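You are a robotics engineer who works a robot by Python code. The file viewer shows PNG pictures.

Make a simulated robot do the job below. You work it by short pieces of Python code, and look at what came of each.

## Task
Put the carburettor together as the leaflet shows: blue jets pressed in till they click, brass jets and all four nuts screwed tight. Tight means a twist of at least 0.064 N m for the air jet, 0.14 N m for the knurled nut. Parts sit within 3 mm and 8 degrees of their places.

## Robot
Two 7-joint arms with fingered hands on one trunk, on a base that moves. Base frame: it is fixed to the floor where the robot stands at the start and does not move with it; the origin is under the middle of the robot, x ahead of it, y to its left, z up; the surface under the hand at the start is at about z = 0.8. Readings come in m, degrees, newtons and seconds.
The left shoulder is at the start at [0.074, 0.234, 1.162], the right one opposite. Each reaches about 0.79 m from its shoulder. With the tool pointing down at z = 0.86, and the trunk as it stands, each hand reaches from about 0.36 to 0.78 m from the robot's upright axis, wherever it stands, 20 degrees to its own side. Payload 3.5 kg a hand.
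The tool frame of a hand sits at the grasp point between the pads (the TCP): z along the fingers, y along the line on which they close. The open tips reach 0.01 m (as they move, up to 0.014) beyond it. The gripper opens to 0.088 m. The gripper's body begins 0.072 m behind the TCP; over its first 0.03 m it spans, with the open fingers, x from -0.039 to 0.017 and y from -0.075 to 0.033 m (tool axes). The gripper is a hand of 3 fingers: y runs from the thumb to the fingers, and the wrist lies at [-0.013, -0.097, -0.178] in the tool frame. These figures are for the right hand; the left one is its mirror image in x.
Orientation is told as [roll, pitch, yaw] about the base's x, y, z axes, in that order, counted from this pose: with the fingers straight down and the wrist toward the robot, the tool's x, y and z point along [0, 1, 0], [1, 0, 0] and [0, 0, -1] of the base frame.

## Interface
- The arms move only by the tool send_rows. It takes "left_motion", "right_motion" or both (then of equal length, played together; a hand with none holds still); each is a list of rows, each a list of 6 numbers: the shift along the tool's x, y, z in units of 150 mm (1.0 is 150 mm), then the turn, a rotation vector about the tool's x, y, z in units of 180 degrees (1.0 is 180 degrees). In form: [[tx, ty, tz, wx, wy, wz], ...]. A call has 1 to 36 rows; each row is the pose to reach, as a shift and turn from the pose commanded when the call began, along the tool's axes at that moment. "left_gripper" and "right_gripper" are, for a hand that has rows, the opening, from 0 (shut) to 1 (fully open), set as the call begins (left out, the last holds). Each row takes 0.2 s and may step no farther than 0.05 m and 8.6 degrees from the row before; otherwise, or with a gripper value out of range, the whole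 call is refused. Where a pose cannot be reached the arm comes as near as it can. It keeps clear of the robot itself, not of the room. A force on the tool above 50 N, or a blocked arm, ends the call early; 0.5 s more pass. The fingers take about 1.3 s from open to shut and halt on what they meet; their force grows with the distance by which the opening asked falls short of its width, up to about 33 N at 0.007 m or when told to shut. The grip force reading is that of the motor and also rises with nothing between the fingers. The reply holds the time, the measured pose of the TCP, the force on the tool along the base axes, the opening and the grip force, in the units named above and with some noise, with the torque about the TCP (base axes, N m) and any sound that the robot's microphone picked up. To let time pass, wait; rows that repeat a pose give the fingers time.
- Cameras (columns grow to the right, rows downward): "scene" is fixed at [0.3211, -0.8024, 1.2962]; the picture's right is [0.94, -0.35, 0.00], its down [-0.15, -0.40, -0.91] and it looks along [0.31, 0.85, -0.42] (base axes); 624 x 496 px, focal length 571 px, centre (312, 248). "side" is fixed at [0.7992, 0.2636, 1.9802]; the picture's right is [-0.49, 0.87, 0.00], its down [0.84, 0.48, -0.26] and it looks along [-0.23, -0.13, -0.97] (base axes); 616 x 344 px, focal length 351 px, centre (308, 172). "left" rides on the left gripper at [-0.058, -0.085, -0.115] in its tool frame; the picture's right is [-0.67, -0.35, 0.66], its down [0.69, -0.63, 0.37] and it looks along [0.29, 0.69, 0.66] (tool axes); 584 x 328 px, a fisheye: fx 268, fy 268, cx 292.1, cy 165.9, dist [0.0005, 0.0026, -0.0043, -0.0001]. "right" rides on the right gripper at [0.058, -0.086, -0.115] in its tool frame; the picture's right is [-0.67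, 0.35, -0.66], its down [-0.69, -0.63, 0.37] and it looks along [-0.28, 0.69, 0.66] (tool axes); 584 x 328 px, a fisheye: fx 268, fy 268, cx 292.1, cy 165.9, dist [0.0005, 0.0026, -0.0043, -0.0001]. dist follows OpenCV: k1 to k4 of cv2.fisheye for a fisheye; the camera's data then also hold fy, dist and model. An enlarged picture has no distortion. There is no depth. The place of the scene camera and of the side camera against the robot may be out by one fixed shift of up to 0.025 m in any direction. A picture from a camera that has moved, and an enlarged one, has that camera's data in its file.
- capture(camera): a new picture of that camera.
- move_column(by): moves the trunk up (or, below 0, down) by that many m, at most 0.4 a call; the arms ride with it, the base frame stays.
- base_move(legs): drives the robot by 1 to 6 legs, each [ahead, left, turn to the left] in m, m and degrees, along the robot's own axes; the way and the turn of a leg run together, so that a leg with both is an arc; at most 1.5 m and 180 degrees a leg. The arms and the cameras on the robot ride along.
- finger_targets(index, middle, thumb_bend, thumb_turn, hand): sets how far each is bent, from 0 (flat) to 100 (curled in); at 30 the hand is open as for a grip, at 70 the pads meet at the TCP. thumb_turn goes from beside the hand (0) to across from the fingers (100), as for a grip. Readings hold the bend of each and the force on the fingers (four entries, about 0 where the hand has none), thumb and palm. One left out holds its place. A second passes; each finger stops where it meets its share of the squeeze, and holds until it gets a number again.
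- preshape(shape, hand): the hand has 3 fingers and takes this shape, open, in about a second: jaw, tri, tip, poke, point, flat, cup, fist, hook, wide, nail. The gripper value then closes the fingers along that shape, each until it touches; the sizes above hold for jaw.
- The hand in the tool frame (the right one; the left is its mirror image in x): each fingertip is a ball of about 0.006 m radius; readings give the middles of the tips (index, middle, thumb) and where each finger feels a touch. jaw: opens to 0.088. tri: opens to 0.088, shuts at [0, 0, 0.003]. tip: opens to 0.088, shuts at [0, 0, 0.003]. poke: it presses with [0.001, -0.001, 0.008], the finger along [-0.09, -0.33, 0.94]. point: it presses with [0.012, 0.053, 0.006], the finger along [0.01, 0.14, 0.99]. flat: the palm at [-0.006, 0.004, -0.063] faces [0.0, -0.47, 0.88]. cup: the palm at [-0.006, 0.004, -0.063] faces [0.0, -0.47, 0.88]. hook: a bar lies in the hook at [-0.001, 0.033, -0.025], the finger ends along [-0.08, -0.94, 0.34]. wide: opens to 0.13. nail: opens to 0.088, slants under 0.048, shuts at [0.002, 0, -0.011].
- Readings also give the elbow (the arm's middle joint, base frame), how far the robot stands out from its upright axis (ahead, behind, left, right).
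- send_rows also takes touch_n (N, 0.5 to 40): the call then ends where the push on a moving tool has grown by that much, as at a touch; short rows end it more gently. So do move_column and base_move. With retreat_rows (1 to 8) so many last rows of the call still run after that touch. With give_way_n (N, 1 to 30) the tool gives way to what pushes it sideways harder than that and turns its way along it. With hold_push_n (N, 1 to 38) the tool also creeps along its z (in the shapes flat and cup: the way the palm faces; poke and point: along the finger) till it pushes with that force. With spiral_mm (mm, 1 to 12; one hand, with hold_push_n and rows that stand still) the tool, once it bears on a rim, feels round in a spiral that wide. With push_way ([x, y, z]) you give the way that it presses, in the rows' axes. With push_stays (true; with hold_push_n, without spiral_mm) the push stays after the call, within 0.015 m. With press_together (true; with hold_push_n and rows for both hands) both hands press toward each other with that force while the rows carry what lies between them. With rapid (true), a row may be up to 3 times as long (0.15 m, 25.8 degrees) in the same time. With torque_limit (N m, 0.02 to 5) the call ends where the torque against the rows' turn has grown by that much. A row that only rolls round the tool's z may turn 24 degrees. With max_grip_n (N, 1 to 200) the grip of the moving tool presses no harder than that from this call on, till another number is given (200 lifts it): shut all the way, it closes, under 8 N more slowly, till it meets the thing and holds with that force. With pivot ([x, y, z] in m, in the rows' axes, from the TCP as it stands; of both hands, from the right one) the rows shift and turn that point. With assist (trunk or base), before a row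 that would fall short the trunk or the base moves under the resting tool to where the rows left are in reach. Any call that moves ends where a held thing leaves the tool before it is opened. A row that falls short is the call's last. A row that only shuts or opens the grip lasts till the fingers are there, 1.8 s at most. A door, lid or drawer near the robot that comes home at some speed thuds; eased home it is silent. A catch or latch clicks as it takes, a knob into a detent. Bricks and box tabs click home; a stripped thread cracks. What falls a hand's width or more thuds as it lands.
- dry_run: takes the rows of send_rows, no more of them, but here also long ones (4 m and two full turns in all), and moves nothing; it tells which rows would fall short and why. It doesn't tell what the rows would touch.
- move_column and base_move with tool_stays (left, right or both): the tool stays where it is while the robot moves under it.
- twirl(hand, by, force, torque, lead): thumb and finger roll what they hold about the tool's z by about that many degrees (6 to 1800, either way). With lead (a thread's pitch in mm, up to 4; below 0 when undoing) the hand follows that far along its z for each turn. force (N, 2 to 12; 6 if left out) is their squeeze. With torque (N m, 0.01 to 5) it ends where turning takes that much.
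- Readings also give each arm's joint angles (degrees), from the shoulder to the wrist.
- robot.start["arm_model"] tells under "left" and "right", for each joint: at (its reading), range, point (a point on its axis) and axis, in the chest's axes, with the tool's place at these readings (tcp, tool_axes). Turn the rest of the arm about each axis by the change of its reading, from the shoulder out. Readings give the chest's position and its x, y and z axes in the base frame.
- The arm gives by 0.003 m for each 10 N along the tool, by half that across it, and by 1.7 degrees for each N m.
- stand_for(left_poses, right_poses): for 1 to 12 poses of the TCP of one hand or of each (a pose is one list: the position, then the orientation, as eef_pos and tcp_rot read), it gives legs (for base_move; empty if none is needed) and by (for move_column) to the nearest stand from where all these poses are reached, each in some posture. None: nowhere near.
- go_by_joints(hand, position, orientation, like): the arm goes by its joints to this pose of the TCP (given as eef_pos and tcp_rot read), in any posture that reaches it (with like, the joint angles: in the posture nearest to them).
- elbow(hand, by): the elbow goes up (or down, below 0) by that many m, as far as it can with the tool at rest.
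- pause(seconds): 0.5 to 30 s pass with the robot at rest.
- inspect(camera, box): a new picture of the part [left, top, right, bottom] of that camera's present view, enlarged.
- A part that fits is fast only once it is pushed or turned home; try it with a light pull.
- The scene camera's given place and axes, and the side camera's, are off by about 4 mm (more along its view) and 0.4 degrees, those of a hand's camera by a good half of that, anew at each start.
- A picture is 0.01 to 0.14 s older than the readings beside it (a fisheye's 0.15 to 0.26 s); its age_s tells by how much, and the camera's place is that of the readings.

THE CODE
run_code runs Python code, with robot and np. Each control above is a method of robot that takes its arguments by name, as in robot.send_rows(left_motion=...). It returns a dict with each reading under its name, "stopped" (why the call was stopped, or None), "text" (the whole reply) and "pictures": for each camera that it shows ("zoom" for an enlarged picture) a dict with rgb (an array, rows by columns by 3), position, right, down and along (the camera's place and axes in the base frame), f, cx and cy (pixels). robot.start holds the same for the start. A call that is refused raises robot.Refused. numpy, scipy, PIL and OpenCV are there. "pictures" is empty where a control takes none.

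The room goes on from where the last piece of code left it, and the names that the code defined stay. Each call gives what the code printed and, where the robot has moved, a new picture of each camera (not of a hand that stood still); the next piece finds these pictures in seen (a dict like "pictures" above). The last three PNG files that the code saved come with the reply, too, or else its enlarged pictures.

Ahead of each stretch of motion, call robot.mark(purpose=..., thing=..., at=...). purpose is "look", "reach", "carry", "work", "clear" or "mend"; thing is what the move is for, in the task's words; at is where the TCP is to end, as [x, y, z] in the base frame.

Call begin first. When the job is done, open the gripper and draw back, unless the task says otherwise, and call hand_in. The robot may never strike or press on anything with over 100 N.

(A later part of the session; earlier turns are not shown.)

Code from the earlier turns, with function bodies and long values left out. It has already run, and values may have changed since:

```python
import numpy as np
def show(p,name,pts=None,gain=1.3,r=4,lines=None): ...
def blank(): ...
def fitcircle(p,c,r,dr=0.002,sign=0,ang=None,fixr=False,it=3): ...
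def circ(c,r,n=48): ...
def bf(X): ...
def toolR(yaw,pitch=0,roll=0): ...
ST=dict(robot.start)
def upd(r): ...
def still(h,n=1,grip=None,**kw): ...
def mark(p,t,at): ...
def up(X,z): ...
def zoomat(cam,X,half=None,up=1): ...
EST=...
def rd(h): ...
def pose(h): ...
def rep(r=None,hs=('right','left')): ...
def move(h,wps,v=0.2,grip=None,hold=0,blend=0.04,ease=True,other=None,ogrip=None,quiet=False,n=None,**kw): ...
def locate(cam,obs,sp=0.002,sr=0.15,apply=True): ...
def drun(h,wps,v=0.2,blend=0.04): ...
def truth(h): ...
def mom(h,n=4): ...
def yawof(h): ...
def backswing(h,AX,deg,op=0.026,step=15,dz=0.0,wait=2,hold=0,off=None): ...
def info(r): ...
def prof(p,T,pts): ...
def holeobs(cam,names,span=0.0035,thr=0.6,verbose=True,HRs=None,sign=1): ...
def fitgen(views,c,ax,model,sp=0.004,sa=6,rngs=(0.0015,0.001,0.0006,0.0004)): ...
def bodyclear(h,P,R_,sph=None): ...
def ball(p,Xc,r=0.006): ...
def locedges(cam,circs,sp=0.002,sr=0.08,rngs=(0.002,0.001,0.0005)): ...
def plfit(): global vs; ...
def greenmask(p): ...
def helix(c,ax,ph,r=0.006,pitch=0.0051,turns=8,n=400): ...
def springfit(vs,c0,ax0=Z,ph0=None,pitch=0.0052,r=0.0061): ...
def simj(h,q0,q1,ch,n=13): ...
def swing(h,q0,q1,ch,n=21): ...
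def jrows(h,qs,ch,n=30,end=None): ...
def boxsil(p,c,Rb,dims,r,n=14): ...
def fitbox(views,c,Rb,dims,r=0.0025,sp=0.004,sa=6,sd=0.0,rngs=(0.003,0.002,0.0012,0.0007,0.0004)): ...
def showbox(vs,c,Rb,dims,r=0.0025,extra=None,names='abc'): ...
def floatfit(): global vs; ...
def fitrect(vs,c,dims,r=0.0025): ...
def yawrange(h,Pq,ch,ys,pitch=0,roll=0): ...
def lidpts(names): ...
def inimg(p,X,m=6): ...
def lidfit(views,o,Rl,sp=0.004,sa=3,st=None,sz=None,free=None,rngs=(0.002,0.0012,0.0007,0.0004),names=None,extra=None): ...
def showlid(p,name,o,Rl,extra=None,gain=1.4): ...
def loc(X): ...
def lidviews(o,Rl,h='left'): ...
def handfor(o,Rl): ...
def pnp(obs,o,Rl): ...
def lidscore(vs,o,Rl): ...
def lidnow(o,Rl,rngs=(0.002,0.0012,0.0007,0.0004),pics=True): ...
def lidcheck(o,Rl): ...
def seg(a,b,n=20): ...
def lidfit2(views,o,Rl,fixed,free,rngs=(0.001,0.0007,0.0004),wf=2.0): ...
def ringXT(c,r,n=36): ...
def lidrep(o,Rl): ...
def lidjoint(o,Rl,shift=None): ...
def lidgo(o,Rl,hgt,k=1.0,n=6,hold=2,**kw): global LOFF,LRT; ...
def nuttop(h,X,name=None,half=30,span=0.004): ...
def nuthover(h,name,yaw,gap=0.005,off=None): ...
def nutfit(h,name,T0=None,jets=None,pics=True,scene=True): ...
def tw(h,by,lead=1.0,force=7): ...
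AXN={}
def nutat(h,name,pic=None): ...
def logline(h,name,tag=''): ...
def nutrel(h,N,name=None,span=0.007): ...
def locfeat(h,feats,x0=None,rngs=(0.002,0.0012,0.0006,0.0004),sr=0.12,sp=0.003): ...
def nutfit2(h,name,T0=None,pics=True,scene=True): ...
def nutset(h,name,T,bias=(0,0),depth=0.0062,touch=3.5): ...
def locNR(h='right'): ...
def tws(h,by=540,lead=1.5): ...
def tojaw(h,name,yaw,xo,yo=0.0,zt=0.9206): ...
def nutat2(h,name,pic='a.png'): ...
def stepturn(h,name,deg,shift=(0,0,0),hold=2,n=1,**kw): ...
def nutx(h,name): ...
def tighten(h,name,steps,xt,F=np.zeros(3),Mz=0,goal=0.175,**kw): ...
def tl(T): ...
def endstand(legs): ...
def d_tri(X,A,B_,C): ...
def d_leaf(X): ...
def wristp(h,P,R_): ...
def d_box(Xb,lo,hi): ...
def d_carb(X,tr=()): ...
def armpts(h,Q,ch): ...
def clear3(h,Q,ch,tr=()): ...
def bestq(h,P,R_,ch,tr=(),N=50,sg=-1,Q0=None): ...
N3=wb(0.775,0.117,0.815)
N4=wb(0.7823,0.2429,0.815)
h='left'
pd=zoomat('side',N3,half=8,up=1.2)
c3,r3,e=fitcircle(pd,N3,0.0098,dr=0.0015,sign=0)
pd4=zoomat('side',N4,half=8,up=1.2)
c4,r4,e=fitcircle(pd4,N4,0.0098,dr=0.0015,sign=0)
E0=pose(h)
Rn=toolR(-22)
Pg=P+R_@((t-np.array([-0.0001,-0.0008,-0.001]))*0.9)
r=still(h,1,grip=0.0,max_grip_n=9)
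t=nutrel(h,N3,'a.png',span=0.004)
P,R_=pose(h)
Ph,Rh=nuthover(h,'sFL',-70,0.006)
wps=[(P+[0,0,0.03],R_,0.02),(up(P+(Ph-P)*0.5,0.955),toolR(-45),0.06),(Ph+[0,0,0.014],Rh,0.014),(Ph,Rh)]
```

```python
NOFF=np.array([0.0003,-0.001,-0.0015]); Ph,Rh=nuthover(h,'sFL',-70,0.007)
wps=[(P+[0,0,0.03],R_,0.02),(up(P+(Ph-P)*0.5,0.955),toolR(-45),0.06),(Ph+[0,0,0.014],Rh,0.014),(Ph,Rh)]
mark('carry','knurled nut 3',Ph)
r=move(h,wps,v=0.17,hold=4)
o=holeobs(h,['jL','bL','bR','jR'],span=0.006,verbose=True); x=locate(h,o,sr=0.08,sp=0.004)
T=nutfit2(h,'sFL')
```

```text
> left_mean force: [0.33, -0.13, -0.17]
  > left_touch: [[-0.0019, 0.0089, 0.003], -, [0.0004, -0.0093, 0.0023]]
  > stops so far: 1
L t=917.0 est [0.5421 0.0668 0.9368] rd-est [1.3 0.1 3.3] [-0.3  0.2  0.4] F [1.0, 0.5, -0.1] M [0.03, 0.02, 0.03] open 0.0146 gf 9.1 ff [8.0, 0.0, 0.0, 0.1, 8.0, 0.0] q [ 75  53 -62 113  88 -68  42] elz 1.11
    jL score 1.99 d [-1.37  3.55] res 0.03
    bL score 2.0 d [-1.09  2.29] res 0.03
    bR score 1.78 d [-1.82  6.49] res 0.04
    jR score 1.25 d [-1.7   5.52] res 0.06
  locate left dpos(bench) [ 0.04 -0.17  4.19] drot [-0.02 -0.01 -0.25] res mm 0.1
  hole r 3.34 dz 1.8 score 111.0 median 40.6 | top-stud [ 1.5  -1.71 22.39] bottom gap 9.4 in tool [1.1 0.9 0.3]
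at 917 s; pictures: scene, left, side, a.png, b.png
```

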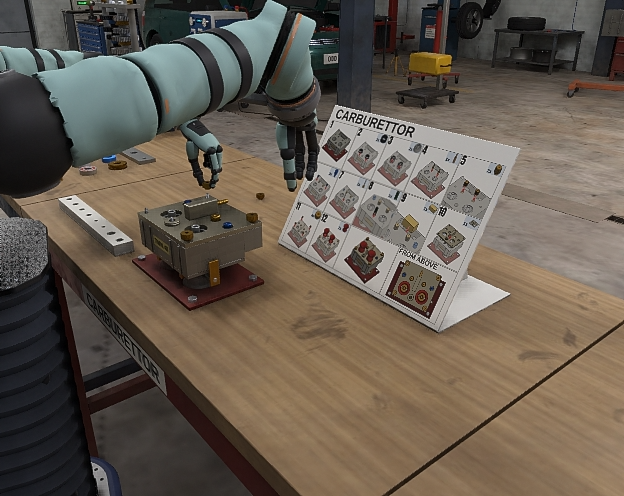

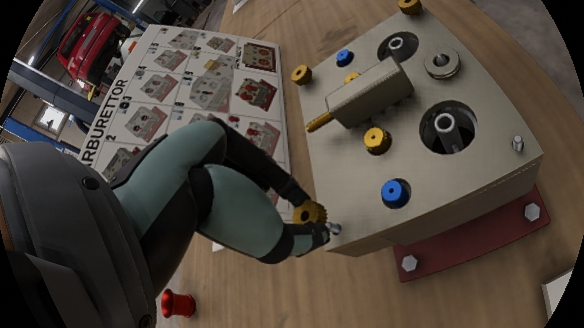

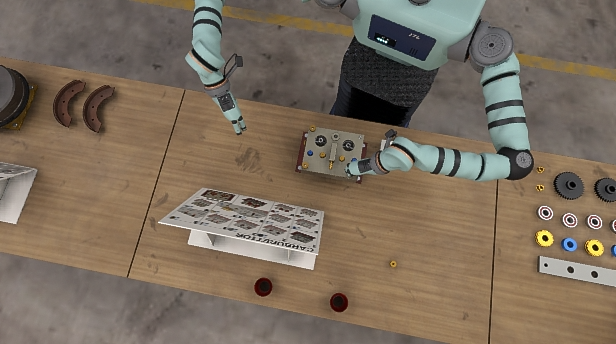

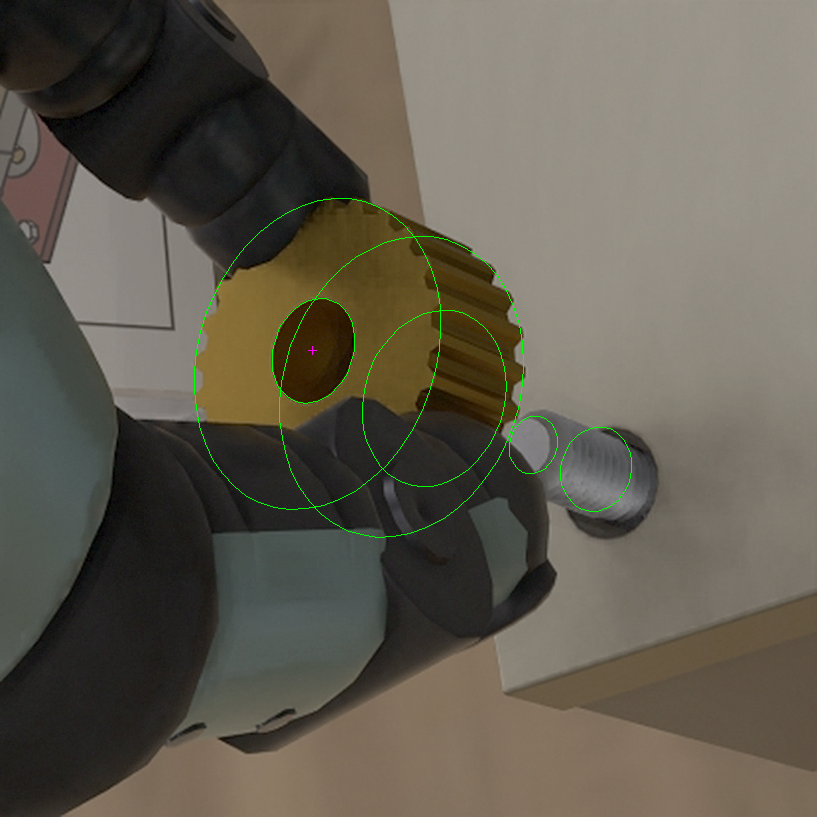

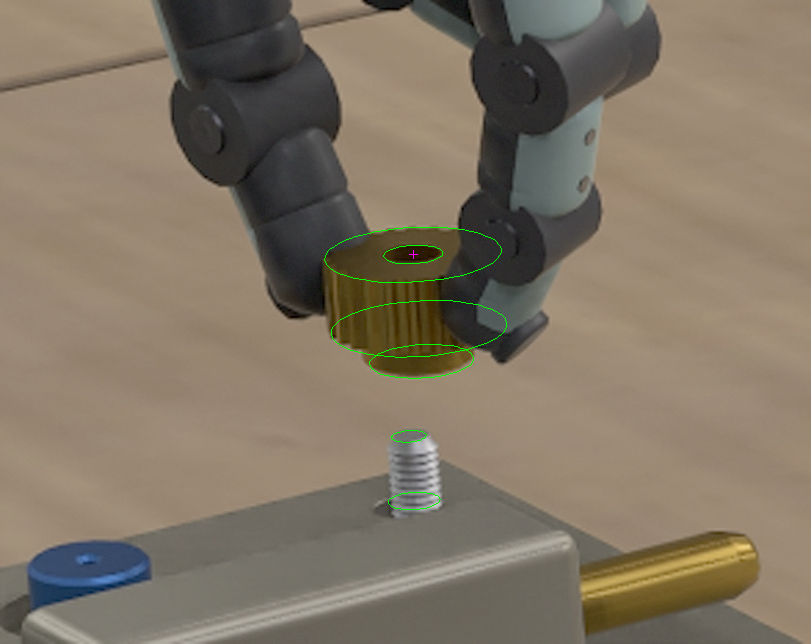

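```python
r=nutset(h,'sFL',T,bias=(0.6,-0.15),depth=0.0058)
r=upd(robot.pause(seconds=0.5)); rep(r,(h,))
def locFL(): 
    o=holeobs('left',['jL','bL','bR'],span=0.005,verbose=False); return locate('left',o,sr=0.12,sp=0.004)
x=locFL(); NOFF=np.array([0.0008,0.0004,-0.0002]); T=nutfit2(h,'sFL')
```

```text
STOPPED: stopped in row 14 (left hand): the force on the tool changed by as much as was asked; the commanded pose now lies on the row's line, as far along as the tool got
  > left_mean force: [1.14, -0.29, 3.77]
  > left_touch: [[-0.0007, 0.0092, 0.0036], -, [-0.0012, -0.0095, 0.002]]
  > stops so far: 1
  > stopped in row 14 (left hand): the force on the tool changed by as much as was asked; the commanded pose now lies on the row's line, as far along as the tool got
L t=920.2 est [0.5412 0.0682 0.9247] rd-est [ 0.4 -0.6  0. ] [-0.3  0.2  0.4] F [-0.2, 0.3, 2.9] M [-0.02, 0.01, 0.0] open 0.0144 gf 9.6 ff [8.3, 0.0, 0.0, 0.1, 8.7, 0.0] q [ 73  53 -63 113  85 -67  41] elz 1.1
  went down 15.4 gap was 9.4
  > left_mean force: [-0.01, 0.07, 1.94]
  > left_touch: [[-0.0009, 0.0086, 0.0035], -, [0.0001, -0.0084, 0.002]]
  > stops so far: 1
L t=920.8 est [0.5412 0.0682 0.9256] rd-est [ 0.4 -0.7 -0.9] [-0.3  0.2  0.4] F [0.0, 0.7, 2.8] M [0.01, -0.01, 0.02] open 0.0144 gf 9.1 ff [8.3, 0.0, 0.1, 0.0, 8.7, 0.0] q [ 73  53 -63 113  85 -67  41] elz 1.1
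  locate left dpos(bench) [0.02 0.17 0.37] drot [-0.04 -0.02 -0.29] res mm 0.07
  hole r 3.4 dz -0.2 score 108.0 median 43.5 | top-stud [ 0.51 -0.01  8.06] bottom gap -4.9 in tool [ 1.   0.9 -0.4]
at 921 s; pictures: scene, left, side, a.png, b.png
```

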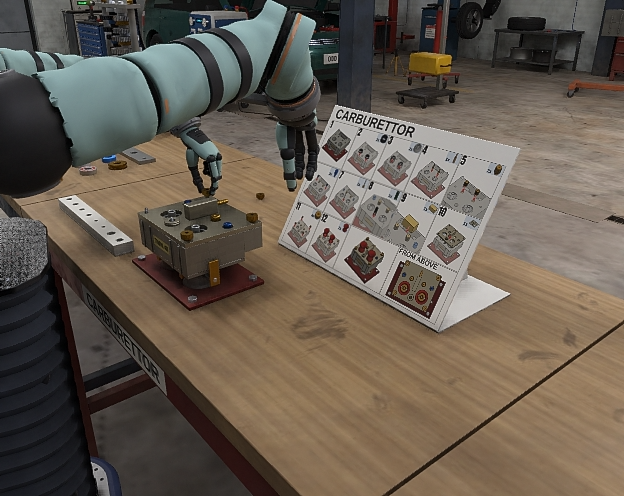

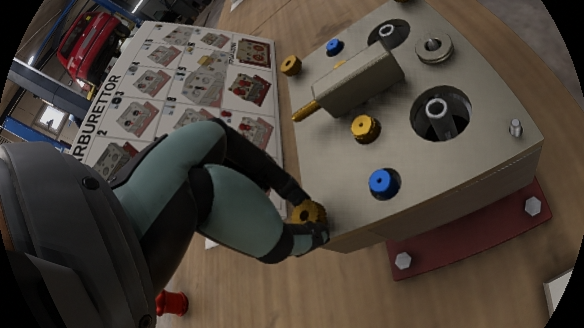

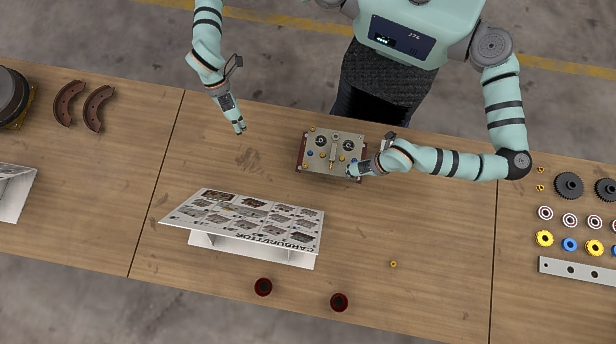

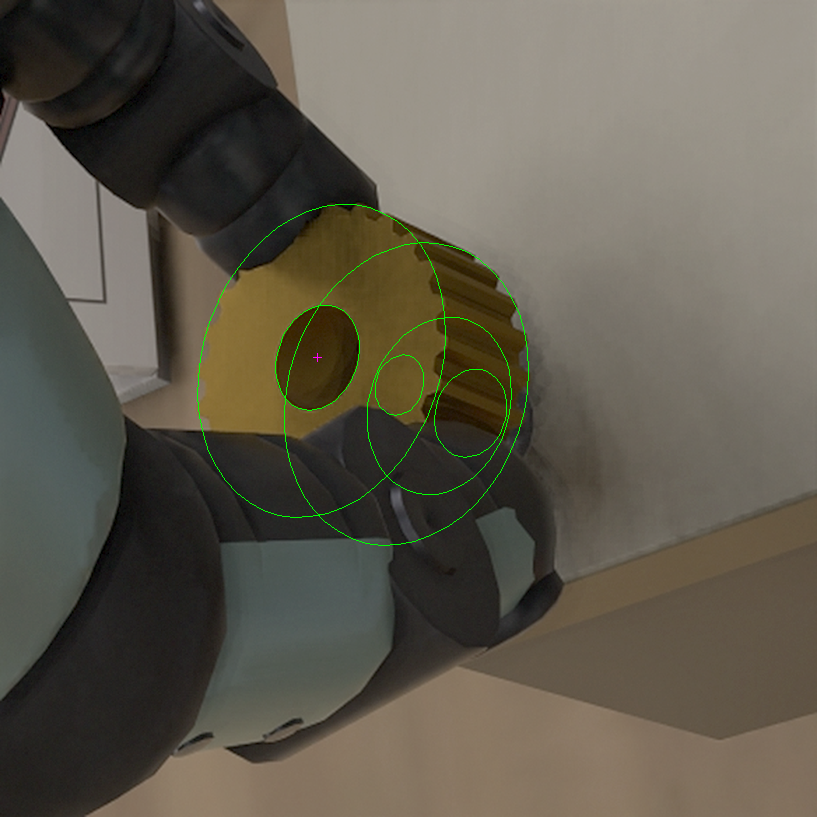

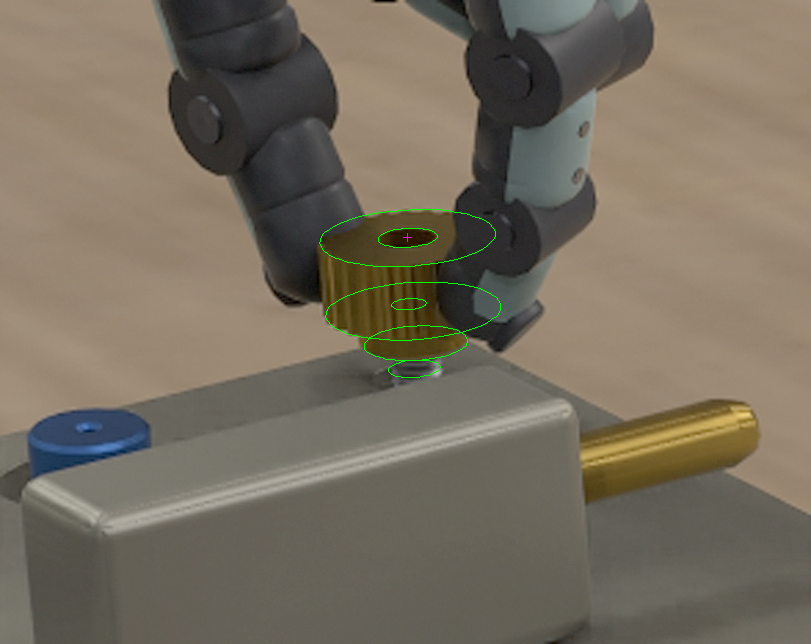

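```python
EST[h]=(truth(h),pose(h)[1]); mark('work','knurled nut 3',pose(h)[0]-[0,0,0.004])
r=tw(h,1080,lead=1.1); info(r)
x=locFL(); T=nutfit2(h,'sFL',T0=T-[0,0,0.0031])
```

```text
> stops so far: 1
  > fingers rolled: 1064.0
  > strokes: 30
L t=980.0 est [0.5419 0.0711 0.9231] rd-est [ 0.3 -0.9 -1.3] [-0.3  0.2  0.4] F [0.4, 0.4, -0.5] M [0.01, 0.0, 0.04] open 0.0211 gf 0.1 ff [0.0, 0.0, 0.1, 0.0, 0.0, 0.1] q [ 73  53 -63 113  85 -67  41] elz 1.1
  hand moved [ 0.6  2.7 -2.9] [[-0.0054, 0.0162, 0.0025], [0.0067, -0.0019, -0.044], [0.0053, -0.0159, 0.0033]]
{'stopped': None, 'time': 980.0, 'fingers rolled': 1064.0, 'strokes': 30}
  locate left dpos(bench) [-0.64 -2.21 -0.23] drot [-0.03 -0.01 -0.27] res mm 0.08
  hole r 3.38 dz 0.8 score 100.0 median 38.4 | top-stud [0.52 0.02 4.16] bottom gap -8.8 in tool [1.  1.3 0.4]
at 980 s; pictures: scene, left, side, a.png, b.png
```

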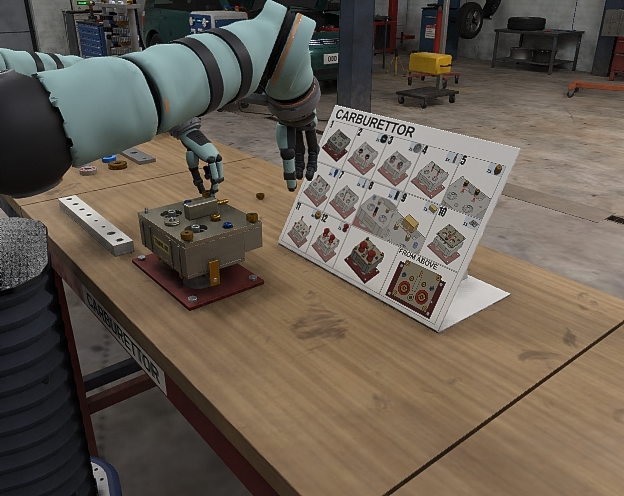

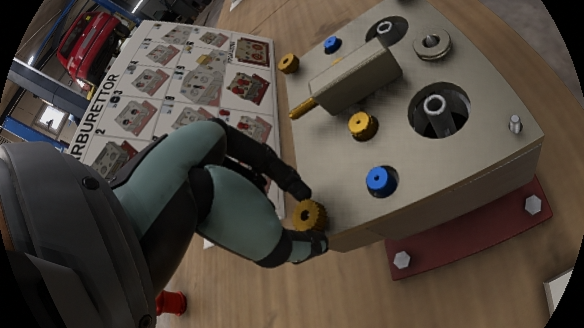

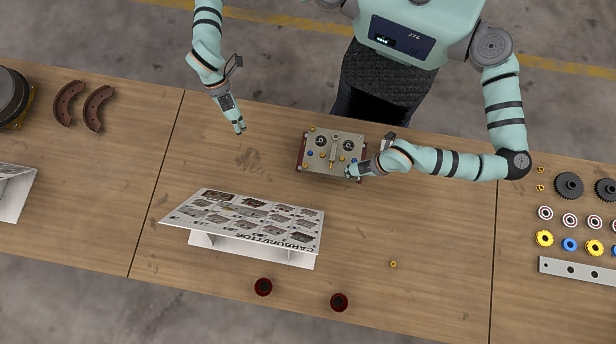

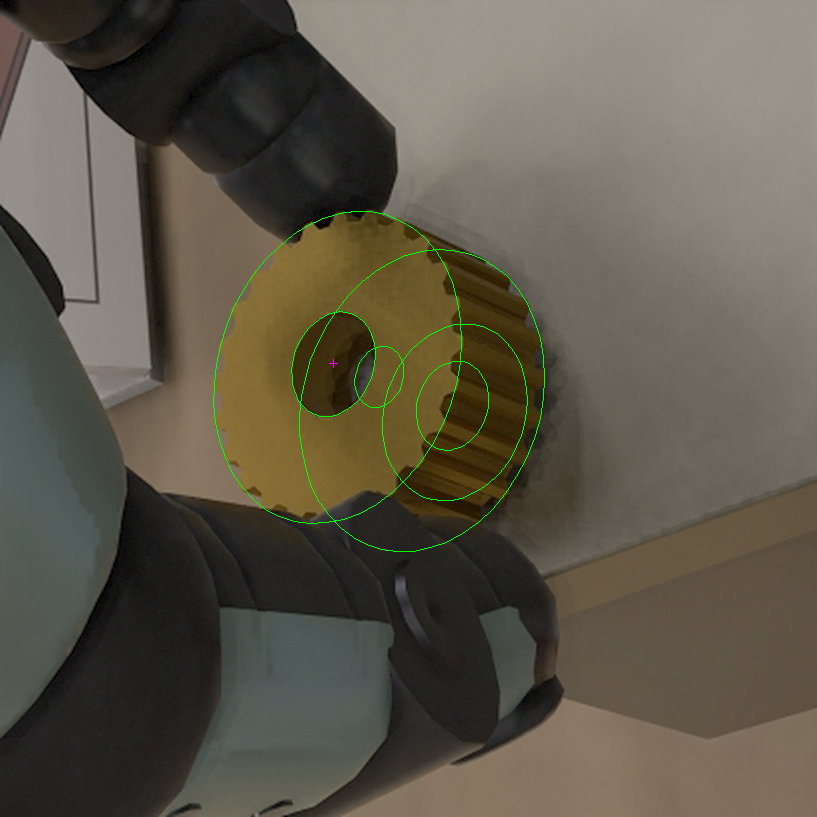

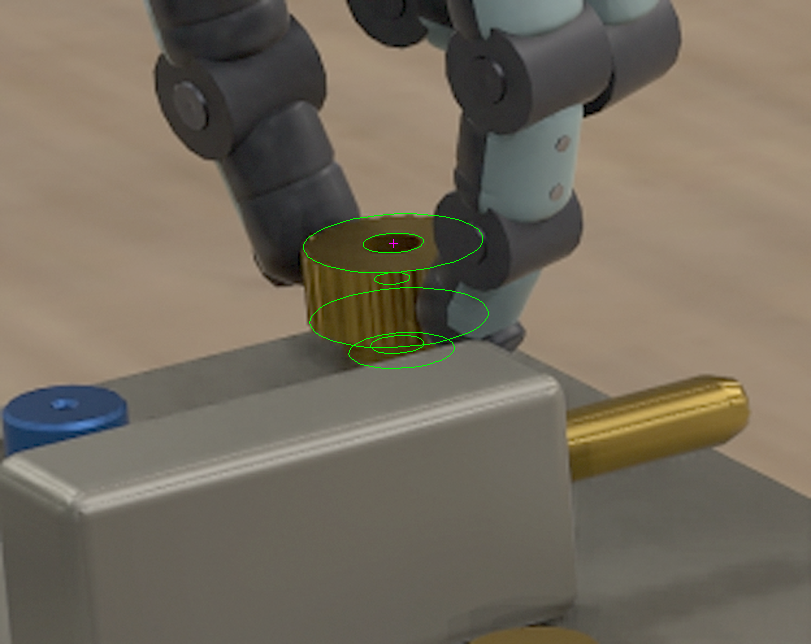

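```python
r=tws(h,by=400,lead=1.0)
x=locFL(); T=nutfit2(h,'sFL',T0=T-[0,0,0.0002])
```

```text
STOPPED: the twist at the wrist rose to the torque asked for
  > left_mean force: [-0.66, 0.95, 0.05]
  > stops so far: 1
  > fingers rolled: 71.0
  > strokes: 2
  > stopped: the twist at the wrist rose to the torque asked for
L t=987.3 est [0.5412 0.069  0.9225] rd-est [ 1.   1.3 -1. ] [-0.3  0.2  0.4] F [0.9, 0.2, -0.1] M [0.04, 0.01, -0.02] open 0.0178 gf 0.1 ff [0.0, 0.0, 0.0, 0.0, 0.0, 0.0] q [ 73  53 -63 113  85 -66  41] elz 1.1
[-0.1  0.1 -0.3]
  locate left dpos(bench) [-0.27  0.04  0.22] drot [ 0.01  0.   -0.3 ] res mm 0.11
  hole r 3.41 dz -0.2 score 90.6 median 36.3 | top-stud [0.47 0.05 4.16] bottom gap -8.8 in tool [1.2 1.6 0.3]
at 987 s; pictures: scene, side, a.png, b.png
```

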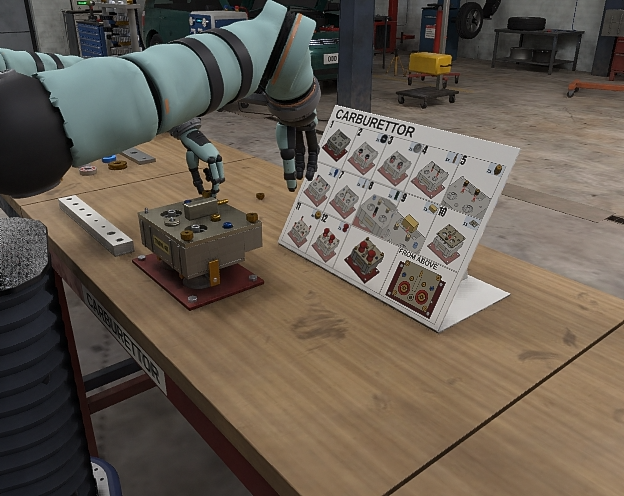

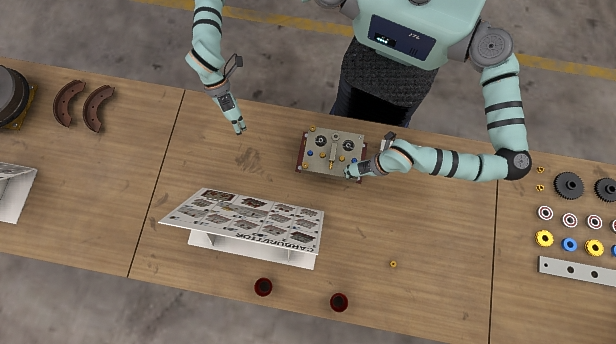

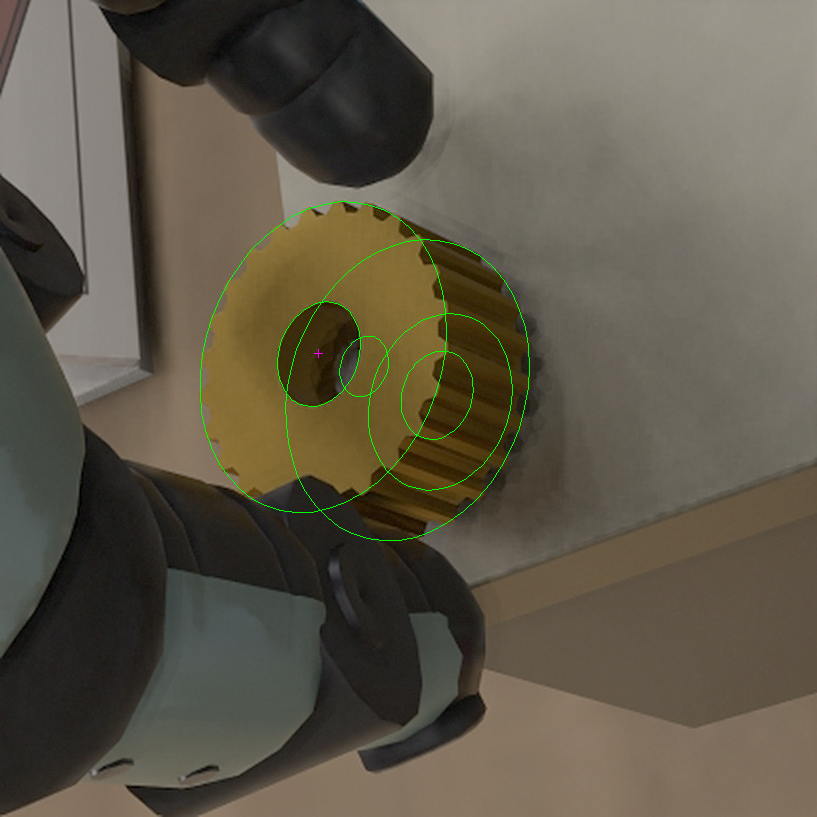

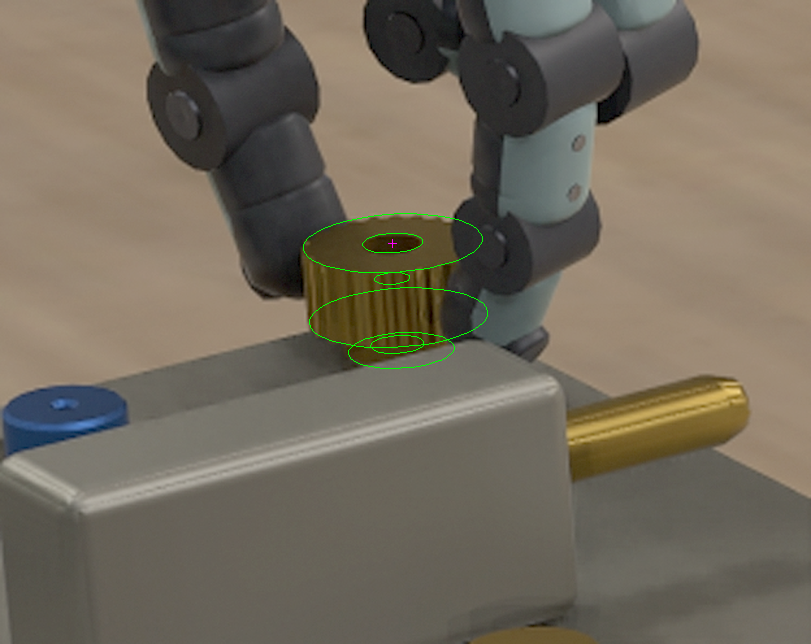

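```python
AXN['sFL']=T.copy()
r=tojaw(h,'sFL',-66,-0.0007,0.0008,zt=0.9212)
x=locFL(); T1=nutat2(h,'sFL'); print(ST['left_fingertips'])
```

```text
> left_mean force: [0.05, -0.25, -0.38]
  > stops so far: 1
L t=991.6 est [0.5428 0.069  0.9212] rd-est [ 0.9  0.2 -2.4] [-0.4  0.   0.3] F [-0.4, 0.5, -0.1] M [-0.02, 0.0, -0.02] open 0.0301 gf 0.0 ff [0.1, 0.0, 0.1, 0.0, 0.1, 0.0] q [ 73  52 -64 114  82 -68  47] elz 1.1
  locate left dpos(bench) [ 0.36  0.62 -0.42] drot [-0.05 -0.02 -0.27] res mm 0.07
  nut-axis [0.01 0.08 0.  ] in tool [-1.2  1.1 -1.7]
[[-0.0048, 0.0227, 0.0041], [0.0093, 0.0222, 0.0034], [0.0001, -0.0232, 0.0033]]
at 992 s; pictures: scene, left, side, a.png
```

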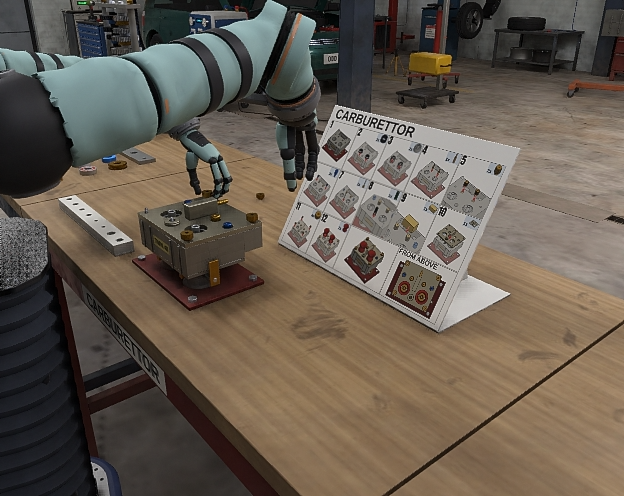

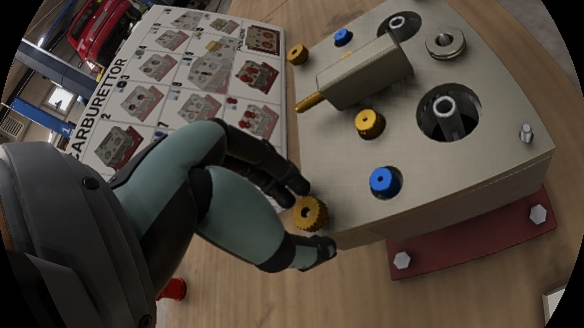

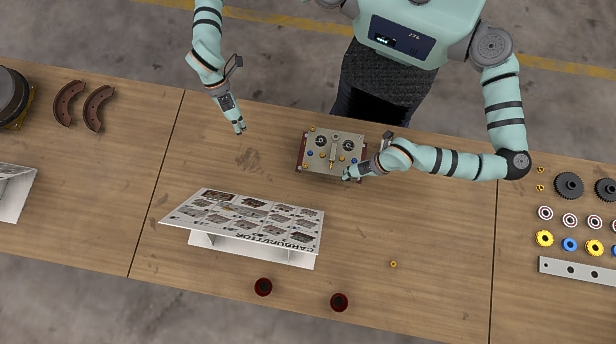

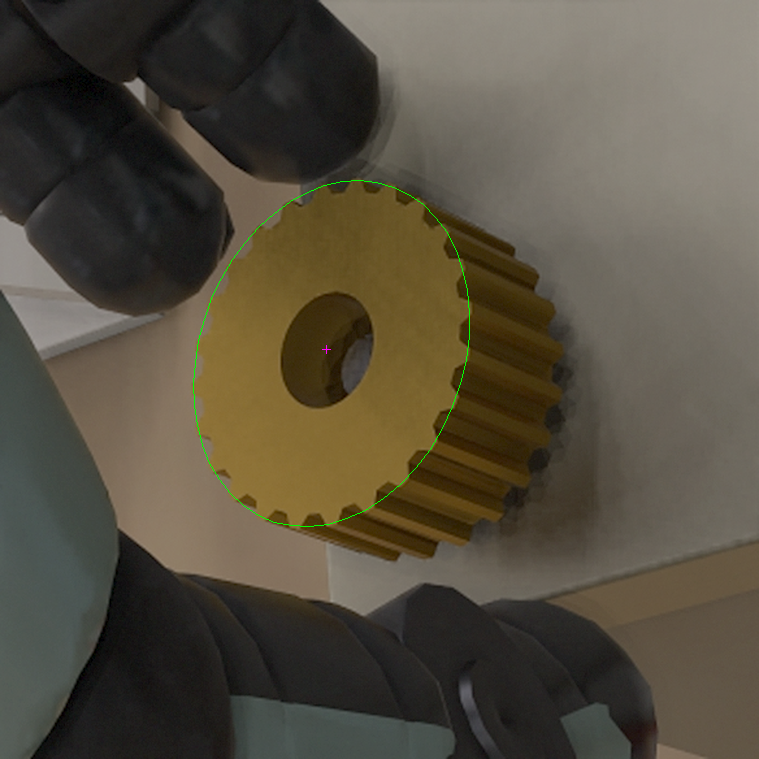

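```python
EST[h]=(truth(h),pose(h)[1]); AXN['sFL']=T1.copy()
mark('work','knurled nut 3',pose(h)[0]); x00=nutx(h,'sFL')
r=still(h,3,grip=0.0,max_grip_n=18); F,Mz=logline(h,'sFL','shut'); print(x00*1000,np.array(ST[h+'_contact_force'])@pose(h)[1],ST[h+'_gripper_force'])
blank()
```

```text
> left_mean force: [0.46, -0.18, 0.03]
  > left_touch: [[-0.0051, 0.0088, 0.004], [0.007, 0.0063, 0.0018], [0.0001, -0.0095, 0.002]]
  > stops so far: 1
L t=993.3 est [0.5432 0.0696 0.9208] rd-est [ 1.  -0.2 -2.3] [-0.5 -0.1  0.3] F [0.7, 0.9, 0.3] M [-0.02, -0.01, 0.0] open 0.0069 gf 12.3 ff [9.0, 2.4, 0.0, 0.0, 10.6, 0.0] q [ 73  53 -64 114  82 -68  47] elz 1.1
shut yaw -66.0 rdyaw -65.7 nut [-2.   0.6 -4. ] Ft [ 0.2  0.4 -0. ] Mz 0.0 ff [9.0, 2.4, 10.6] tips [[-6.2, 10.3], [10.4, 7.4], [0.7, -11.1]]
[-1.6053  0.5707 -3.6614] [ 1.1258 -0.1803 -0.3   ] 12.3
at 993 s; pictures: scene, left, side, z.png
```

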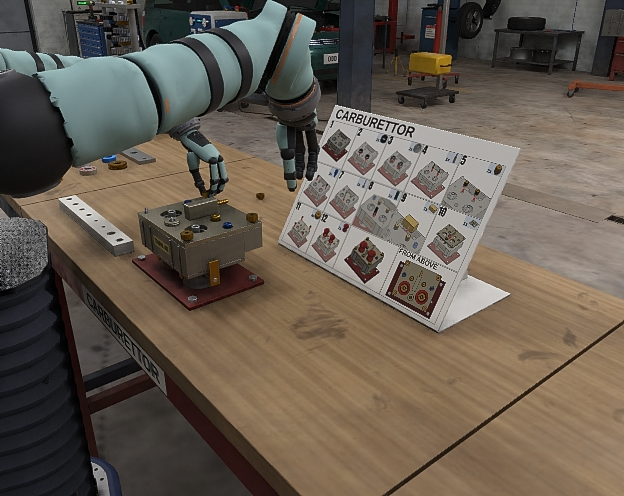

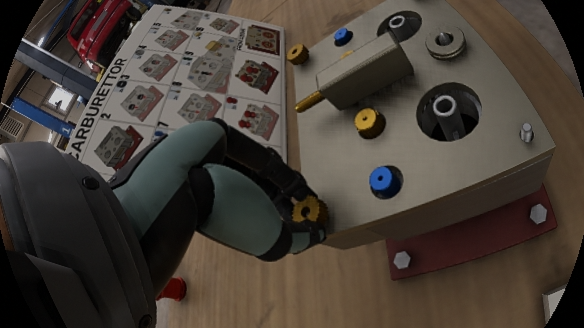

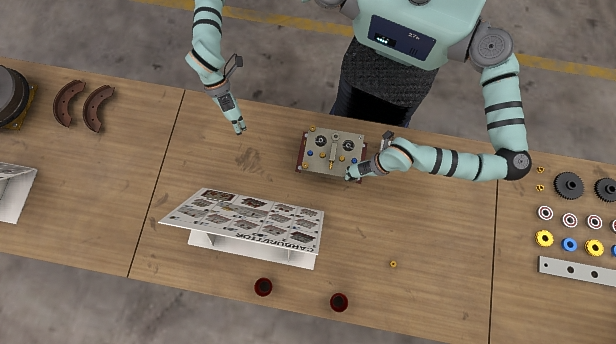

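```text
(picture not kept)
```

```python
F,Mz=tighten(h,'sFL',3,-0.0014,F,0,max_grip_n=26); print(ST[h+'_gripper_force']); blank()
```

```text
yaw -69.5 rdyaw -69.2 nut [-1.6  0.5 -3.9] Ft [ 2.9 -1.4 -0.1] Mz -0.01 ff [18.3, 6.5, 22.3] tips [[-5.1, 10.3], [10.1, 5.6], [1.0, -9.6]]
 yaw -73.0 rdyaw -72.7 nut [-3.5  0.7 -3.5] Ft [ 3.3 -1.2 -0.2] Mz 0.08 ff [19.8, 8.5, 23.0] tips [[-5.8, 9.6], [8.4, 6.4], [-0.2, -9.6]]
25.9
at 995 s; pictures: scene, left, side, z.png
```

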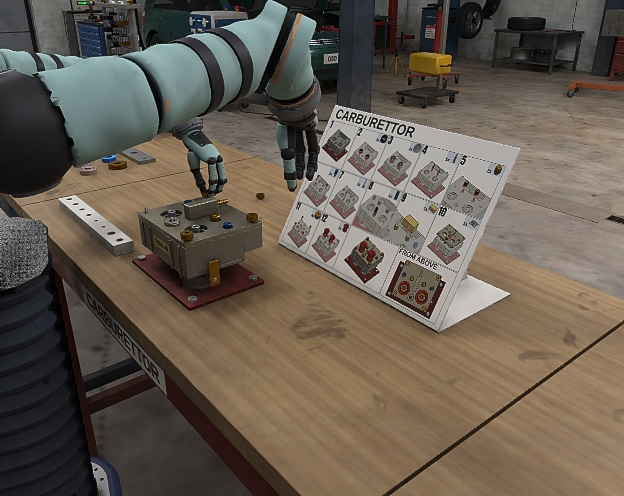

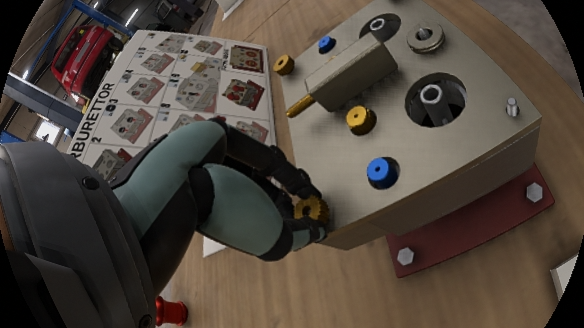

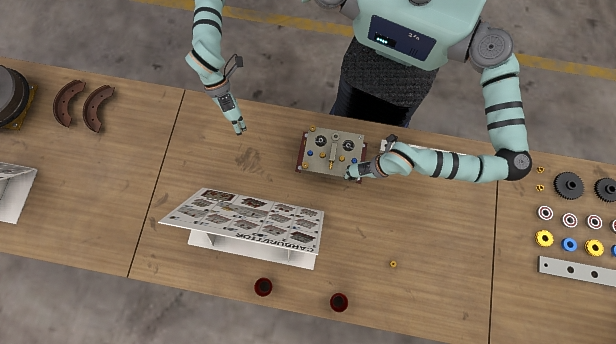

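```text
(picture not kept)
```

```python
x=locFL(); P=truth(h); R_=pose(h)[1]; print('nut in tool by sight',((AXN['sFL']-P)@R_*1000).round(1),'by reading',(nutx(h,'sFL')*1000).round(1))
pz=zoomat(h,AXN['sFL']-[0,0,0.004],half=40,up=1.3); show(pz,'a.png',P+np.array(ST['left_fingertips'])@R_.T,lines=[circ(AXN['sFL'],0.0101)],gain=1.8)
```

```text
locate left dpos(bench) [1.14 0.82 0.17] drot [-0.08 -0.02 -0.41] res mm 0.06
nut in tool by sight [-2.2  1.7 -1.5] by reading [-3.5  0.7 -3.5]
at 995 s; pictures: a.png
```

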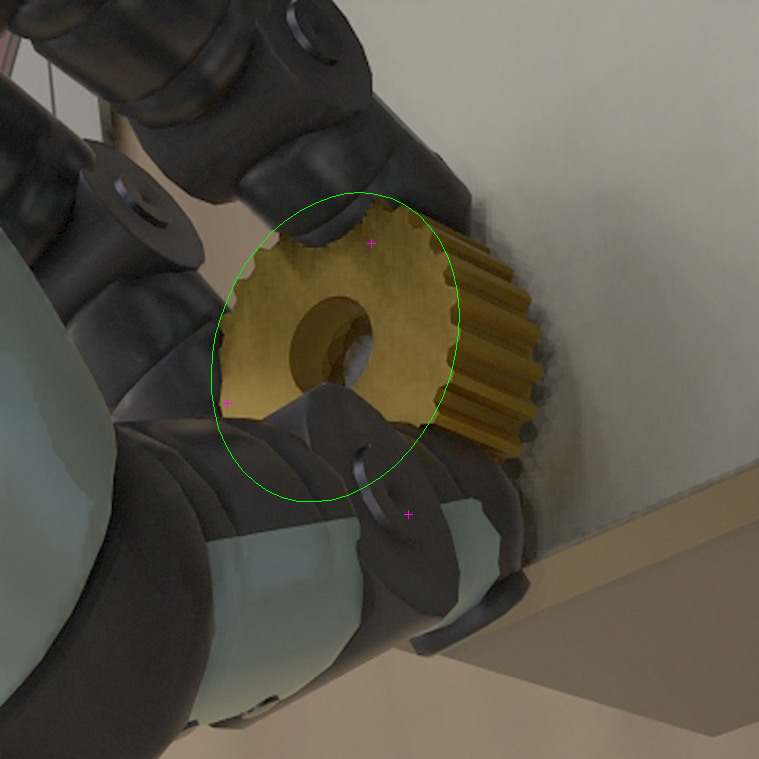

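```python
import io,contextlib
def sight(h,name,locf):
    with contextlib.redirect_stdout(io.StringIO()): locf()
    return (AXN[name]-truth(h))@pose(h)[1]
def tighten2(h,name,locf,steps,xt,F=np.zeros(3),Mz=0,goal=0.185,**kw):
    t=sight(h,name,locf)
    for i in range(steps):
        sh=np.clip([0.6*(t[0]-xt),F[1]*0.00012,F[2]*0.0003],-0.0008,0.0008)
        r=stepturn(h,name,3.5 if Mz<0.16 else 2.5,shift=sh,**(kw if i==0 else {})); F,Mz=logline(h,name)
        t=sight(h,name,locf); print('     by sight',(t*1000).round(1))
        if r['stopped'] or 'heard' in r or Mz>goal or abs(F[0])>7 or abs(t[0]-xt)>0.002: break
    return F,Mz
F,Mz=tighten2(h,'sFL',locFL,4,-0.001,F,Mz); blank()
```

```text
yaw -76.5 rdyaw -76.1 nut [-3.2  1.1 -3.6] Ft [ 4.7 -1.9 -0.3] Mz 0.04 ff [21.2, 9.6, 24.1] tips [[-5.3, 10.5], [9.9, 5.1], [-0.2, -9.6]]
     by sight [-1.7  1.9 -1.8]
 yaw -80.0 rdyaw -79.4 nut [-3.5  1.2 -3.3] Ft [ 6.6 -1.4  1.2] Mz 0.07 ff [20.6, 11.0, 23.1] tips [[-4.9, 10.6], [8.5, 5.1], [0.1, -9.7]]
     by sight [-1.8  1.9 -1.5]
 yaw -83.5 rdyaw -82.9 nut [-3.9  1.6 -3.3] Ft [ 7.6 -0.5 -0.2] Mz 0.07 ff [21.4, 9.9, 22.8] tips [[-4.9, 10.6], [8.5, 5.1], [-2.1, -10.2]]
     by sight [-2.4  2.3 -1.4]
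at 997 s; pictures: scene, left, side, z.png
```

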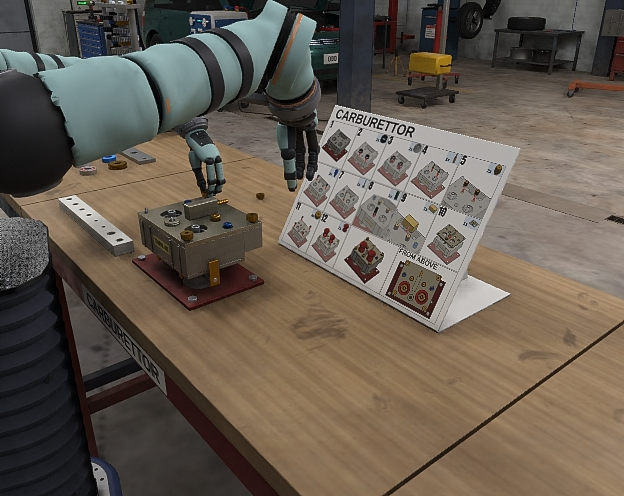

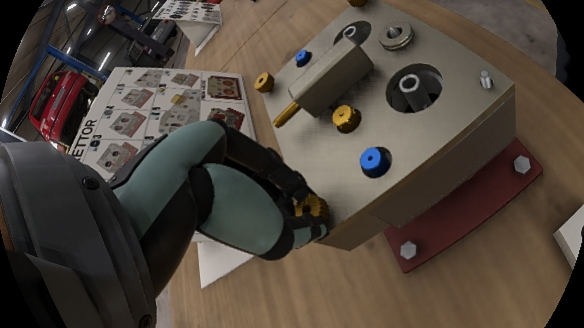

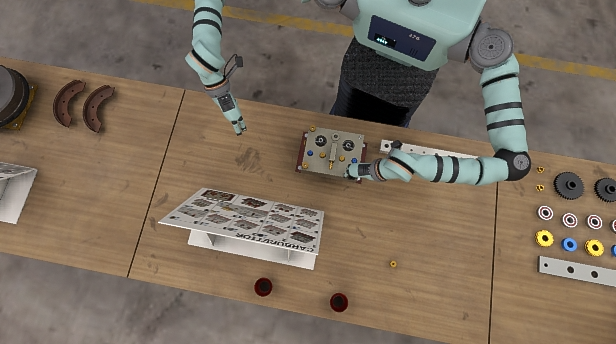

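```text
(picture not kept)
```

```python
def tighten3(h,name,locf,steps,Fx0,F=np.zeros(3),Mz=0,goal=0.185,lim=(-0.004,0.001),**kw):
    for i in range(steps):
        sh=np.clip([(F[0]-Fx0)*0.00012,F[1]*0.00012,F[2]*0.0003],-0.0006,0.0006)
        r=stepturn(h,name,5 if Mz<0.11 else 3.5 if Mz<0.16 else 2.5,shift=sh,**(kw if i==0 else {})); F,Mz=logline(h,name)
        t=sight(h,name,locf); Mz=Mz-(-t[0]*F[1]+t[1]*F[0]); print('     by sight',(t*1000).round(1),'twist at the nut',round(Mz,3))
        if r['stopped'] or 'heard' in r or Mz>goal or abs(F[0])>9 or not lim[0]<t[0]<lim[1]: break
    return F,Mz
F,Mz=tighten3(h,'sFL',locFL,4,4.0,F,Mz); blank()
```

```text
yaw -88.5 rdyaw -88.1 nut [-2.6  1.4 -3.9] Ft [ 5.  -0.4 -0.6] Mz 0.07 ff [20.8, 8.7, 22.7] tips [[-4.4, 9.0], [7.8, 2.2], [3.4, -8.0]]
     by sight [-1.2  1.8 -1.9] twist at the nut 0.061
 yaw -93.5 rdyaw -93.0 nut [-2.1 -2.5 -3.3] Ft [ 9.2 14.8  0.1] Mz 0.07 ff [15.3, 0.0, 0.1] tips [[-3.7, 4.1], [11.4, 4.9], [9.6, 3.1]]
     by sight [-1.6 -3.  -0.8] twist at the nut 0.073
at 999 s; pictures: scene, left, side, z.png
```

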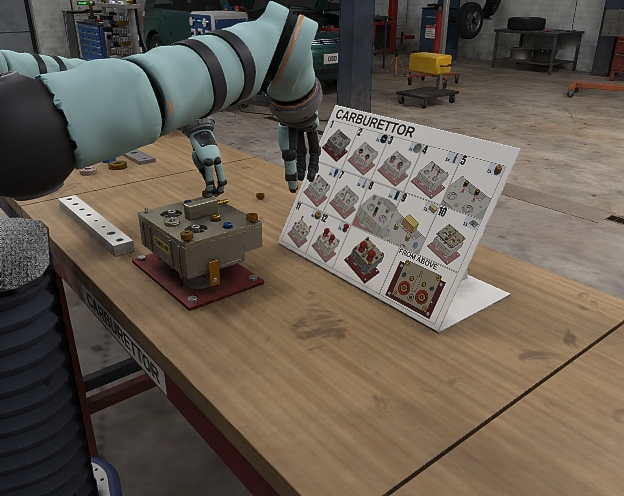

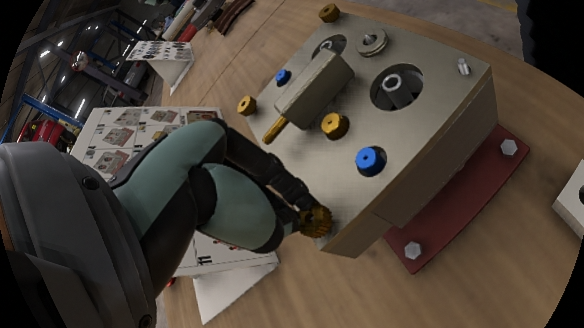

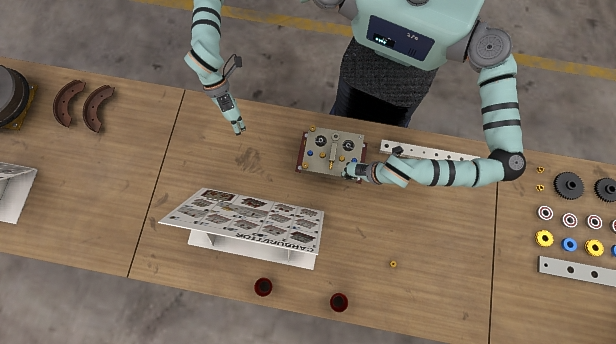

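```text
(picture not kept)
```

```python
mark('mend','knurled nut 3',pose(h)[0])
P,R_=pose(h); print('nut in commanded pose',((AXN['sFL']-P)@R_*1000).round(1))
r=still(h,1,grip=0.030,max_grip_n=200); print(ST['left_fingertips'])
Rn=toolR(-68); Pg=up(AXN['sFL'],0.9212)-Rn@np.array([0.0002,0.0011,0])
r=move(h,[(Pg,Rn)],n=6,hold=3)
x=locFL(); T1=nutat2(h,'sFL'); print(ST['left_fingertips'],(nutx(h,'sFL')*1000).round(1))
```

```text
nut in commanded pose [ 0.2  1.8 -1.6]
  > left_mean force: [4.01, -3.29, 0.77]
  > stops so far: 1
L t=1001.7 est [0.5424 0.0699 0.9208] rd-est [ 1.6 -3.5 -0.3] [-0.5  0.1  0.5] F [0.5, 0.2, 0.1] M [-0.01, 0.02, -0.01] open 0.0301 gf 0.1 ff [0.1, 0.0, 0.0, 0.1, 0.0, 0.1] q [ 72  50 -61 103 106 -66   3] elz 1.09
[[-0.005, 0.0214, 0.004], [0.0087, 0.0206, 0.0034], [0.0004, -0.0227, 0.0038]]
  > left_mean force: [0.1, -0.1, 0.2]
  > stops so far: 1
L t=1003.6 est [0.5419 0.069  0.9212] rd-est [ 1.3 -1.  -1.9] [-0.6  0.   0.5] F [0.1, 0.4, 0.6] M [-0.02, -0.02, 0.03] open 0.03 gf 0.1 ff [0.0, 0.2, 0.0, 0.0, 0.0, 0.1] q [ 74  53 -64 113  83 -66  44] elz 1.1
  locate left dpos(bench) [ 0.25 -1.1   1.3 ] drot [-0.1  -0.04 -0.56] res mm 0.08
  nut-axis [ 0.28 -0.06  0.  ] in tool [0.6 0.1 0. ]
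[[-0.005, 0.0214, 0.004], [0.0087, 0.0206, 0.0034], [-0.0001, -0.0214, 0.002]] [-0.7 -0.3 -3.2]
at 1004 s; pictures: scene, left, side, a.png
```

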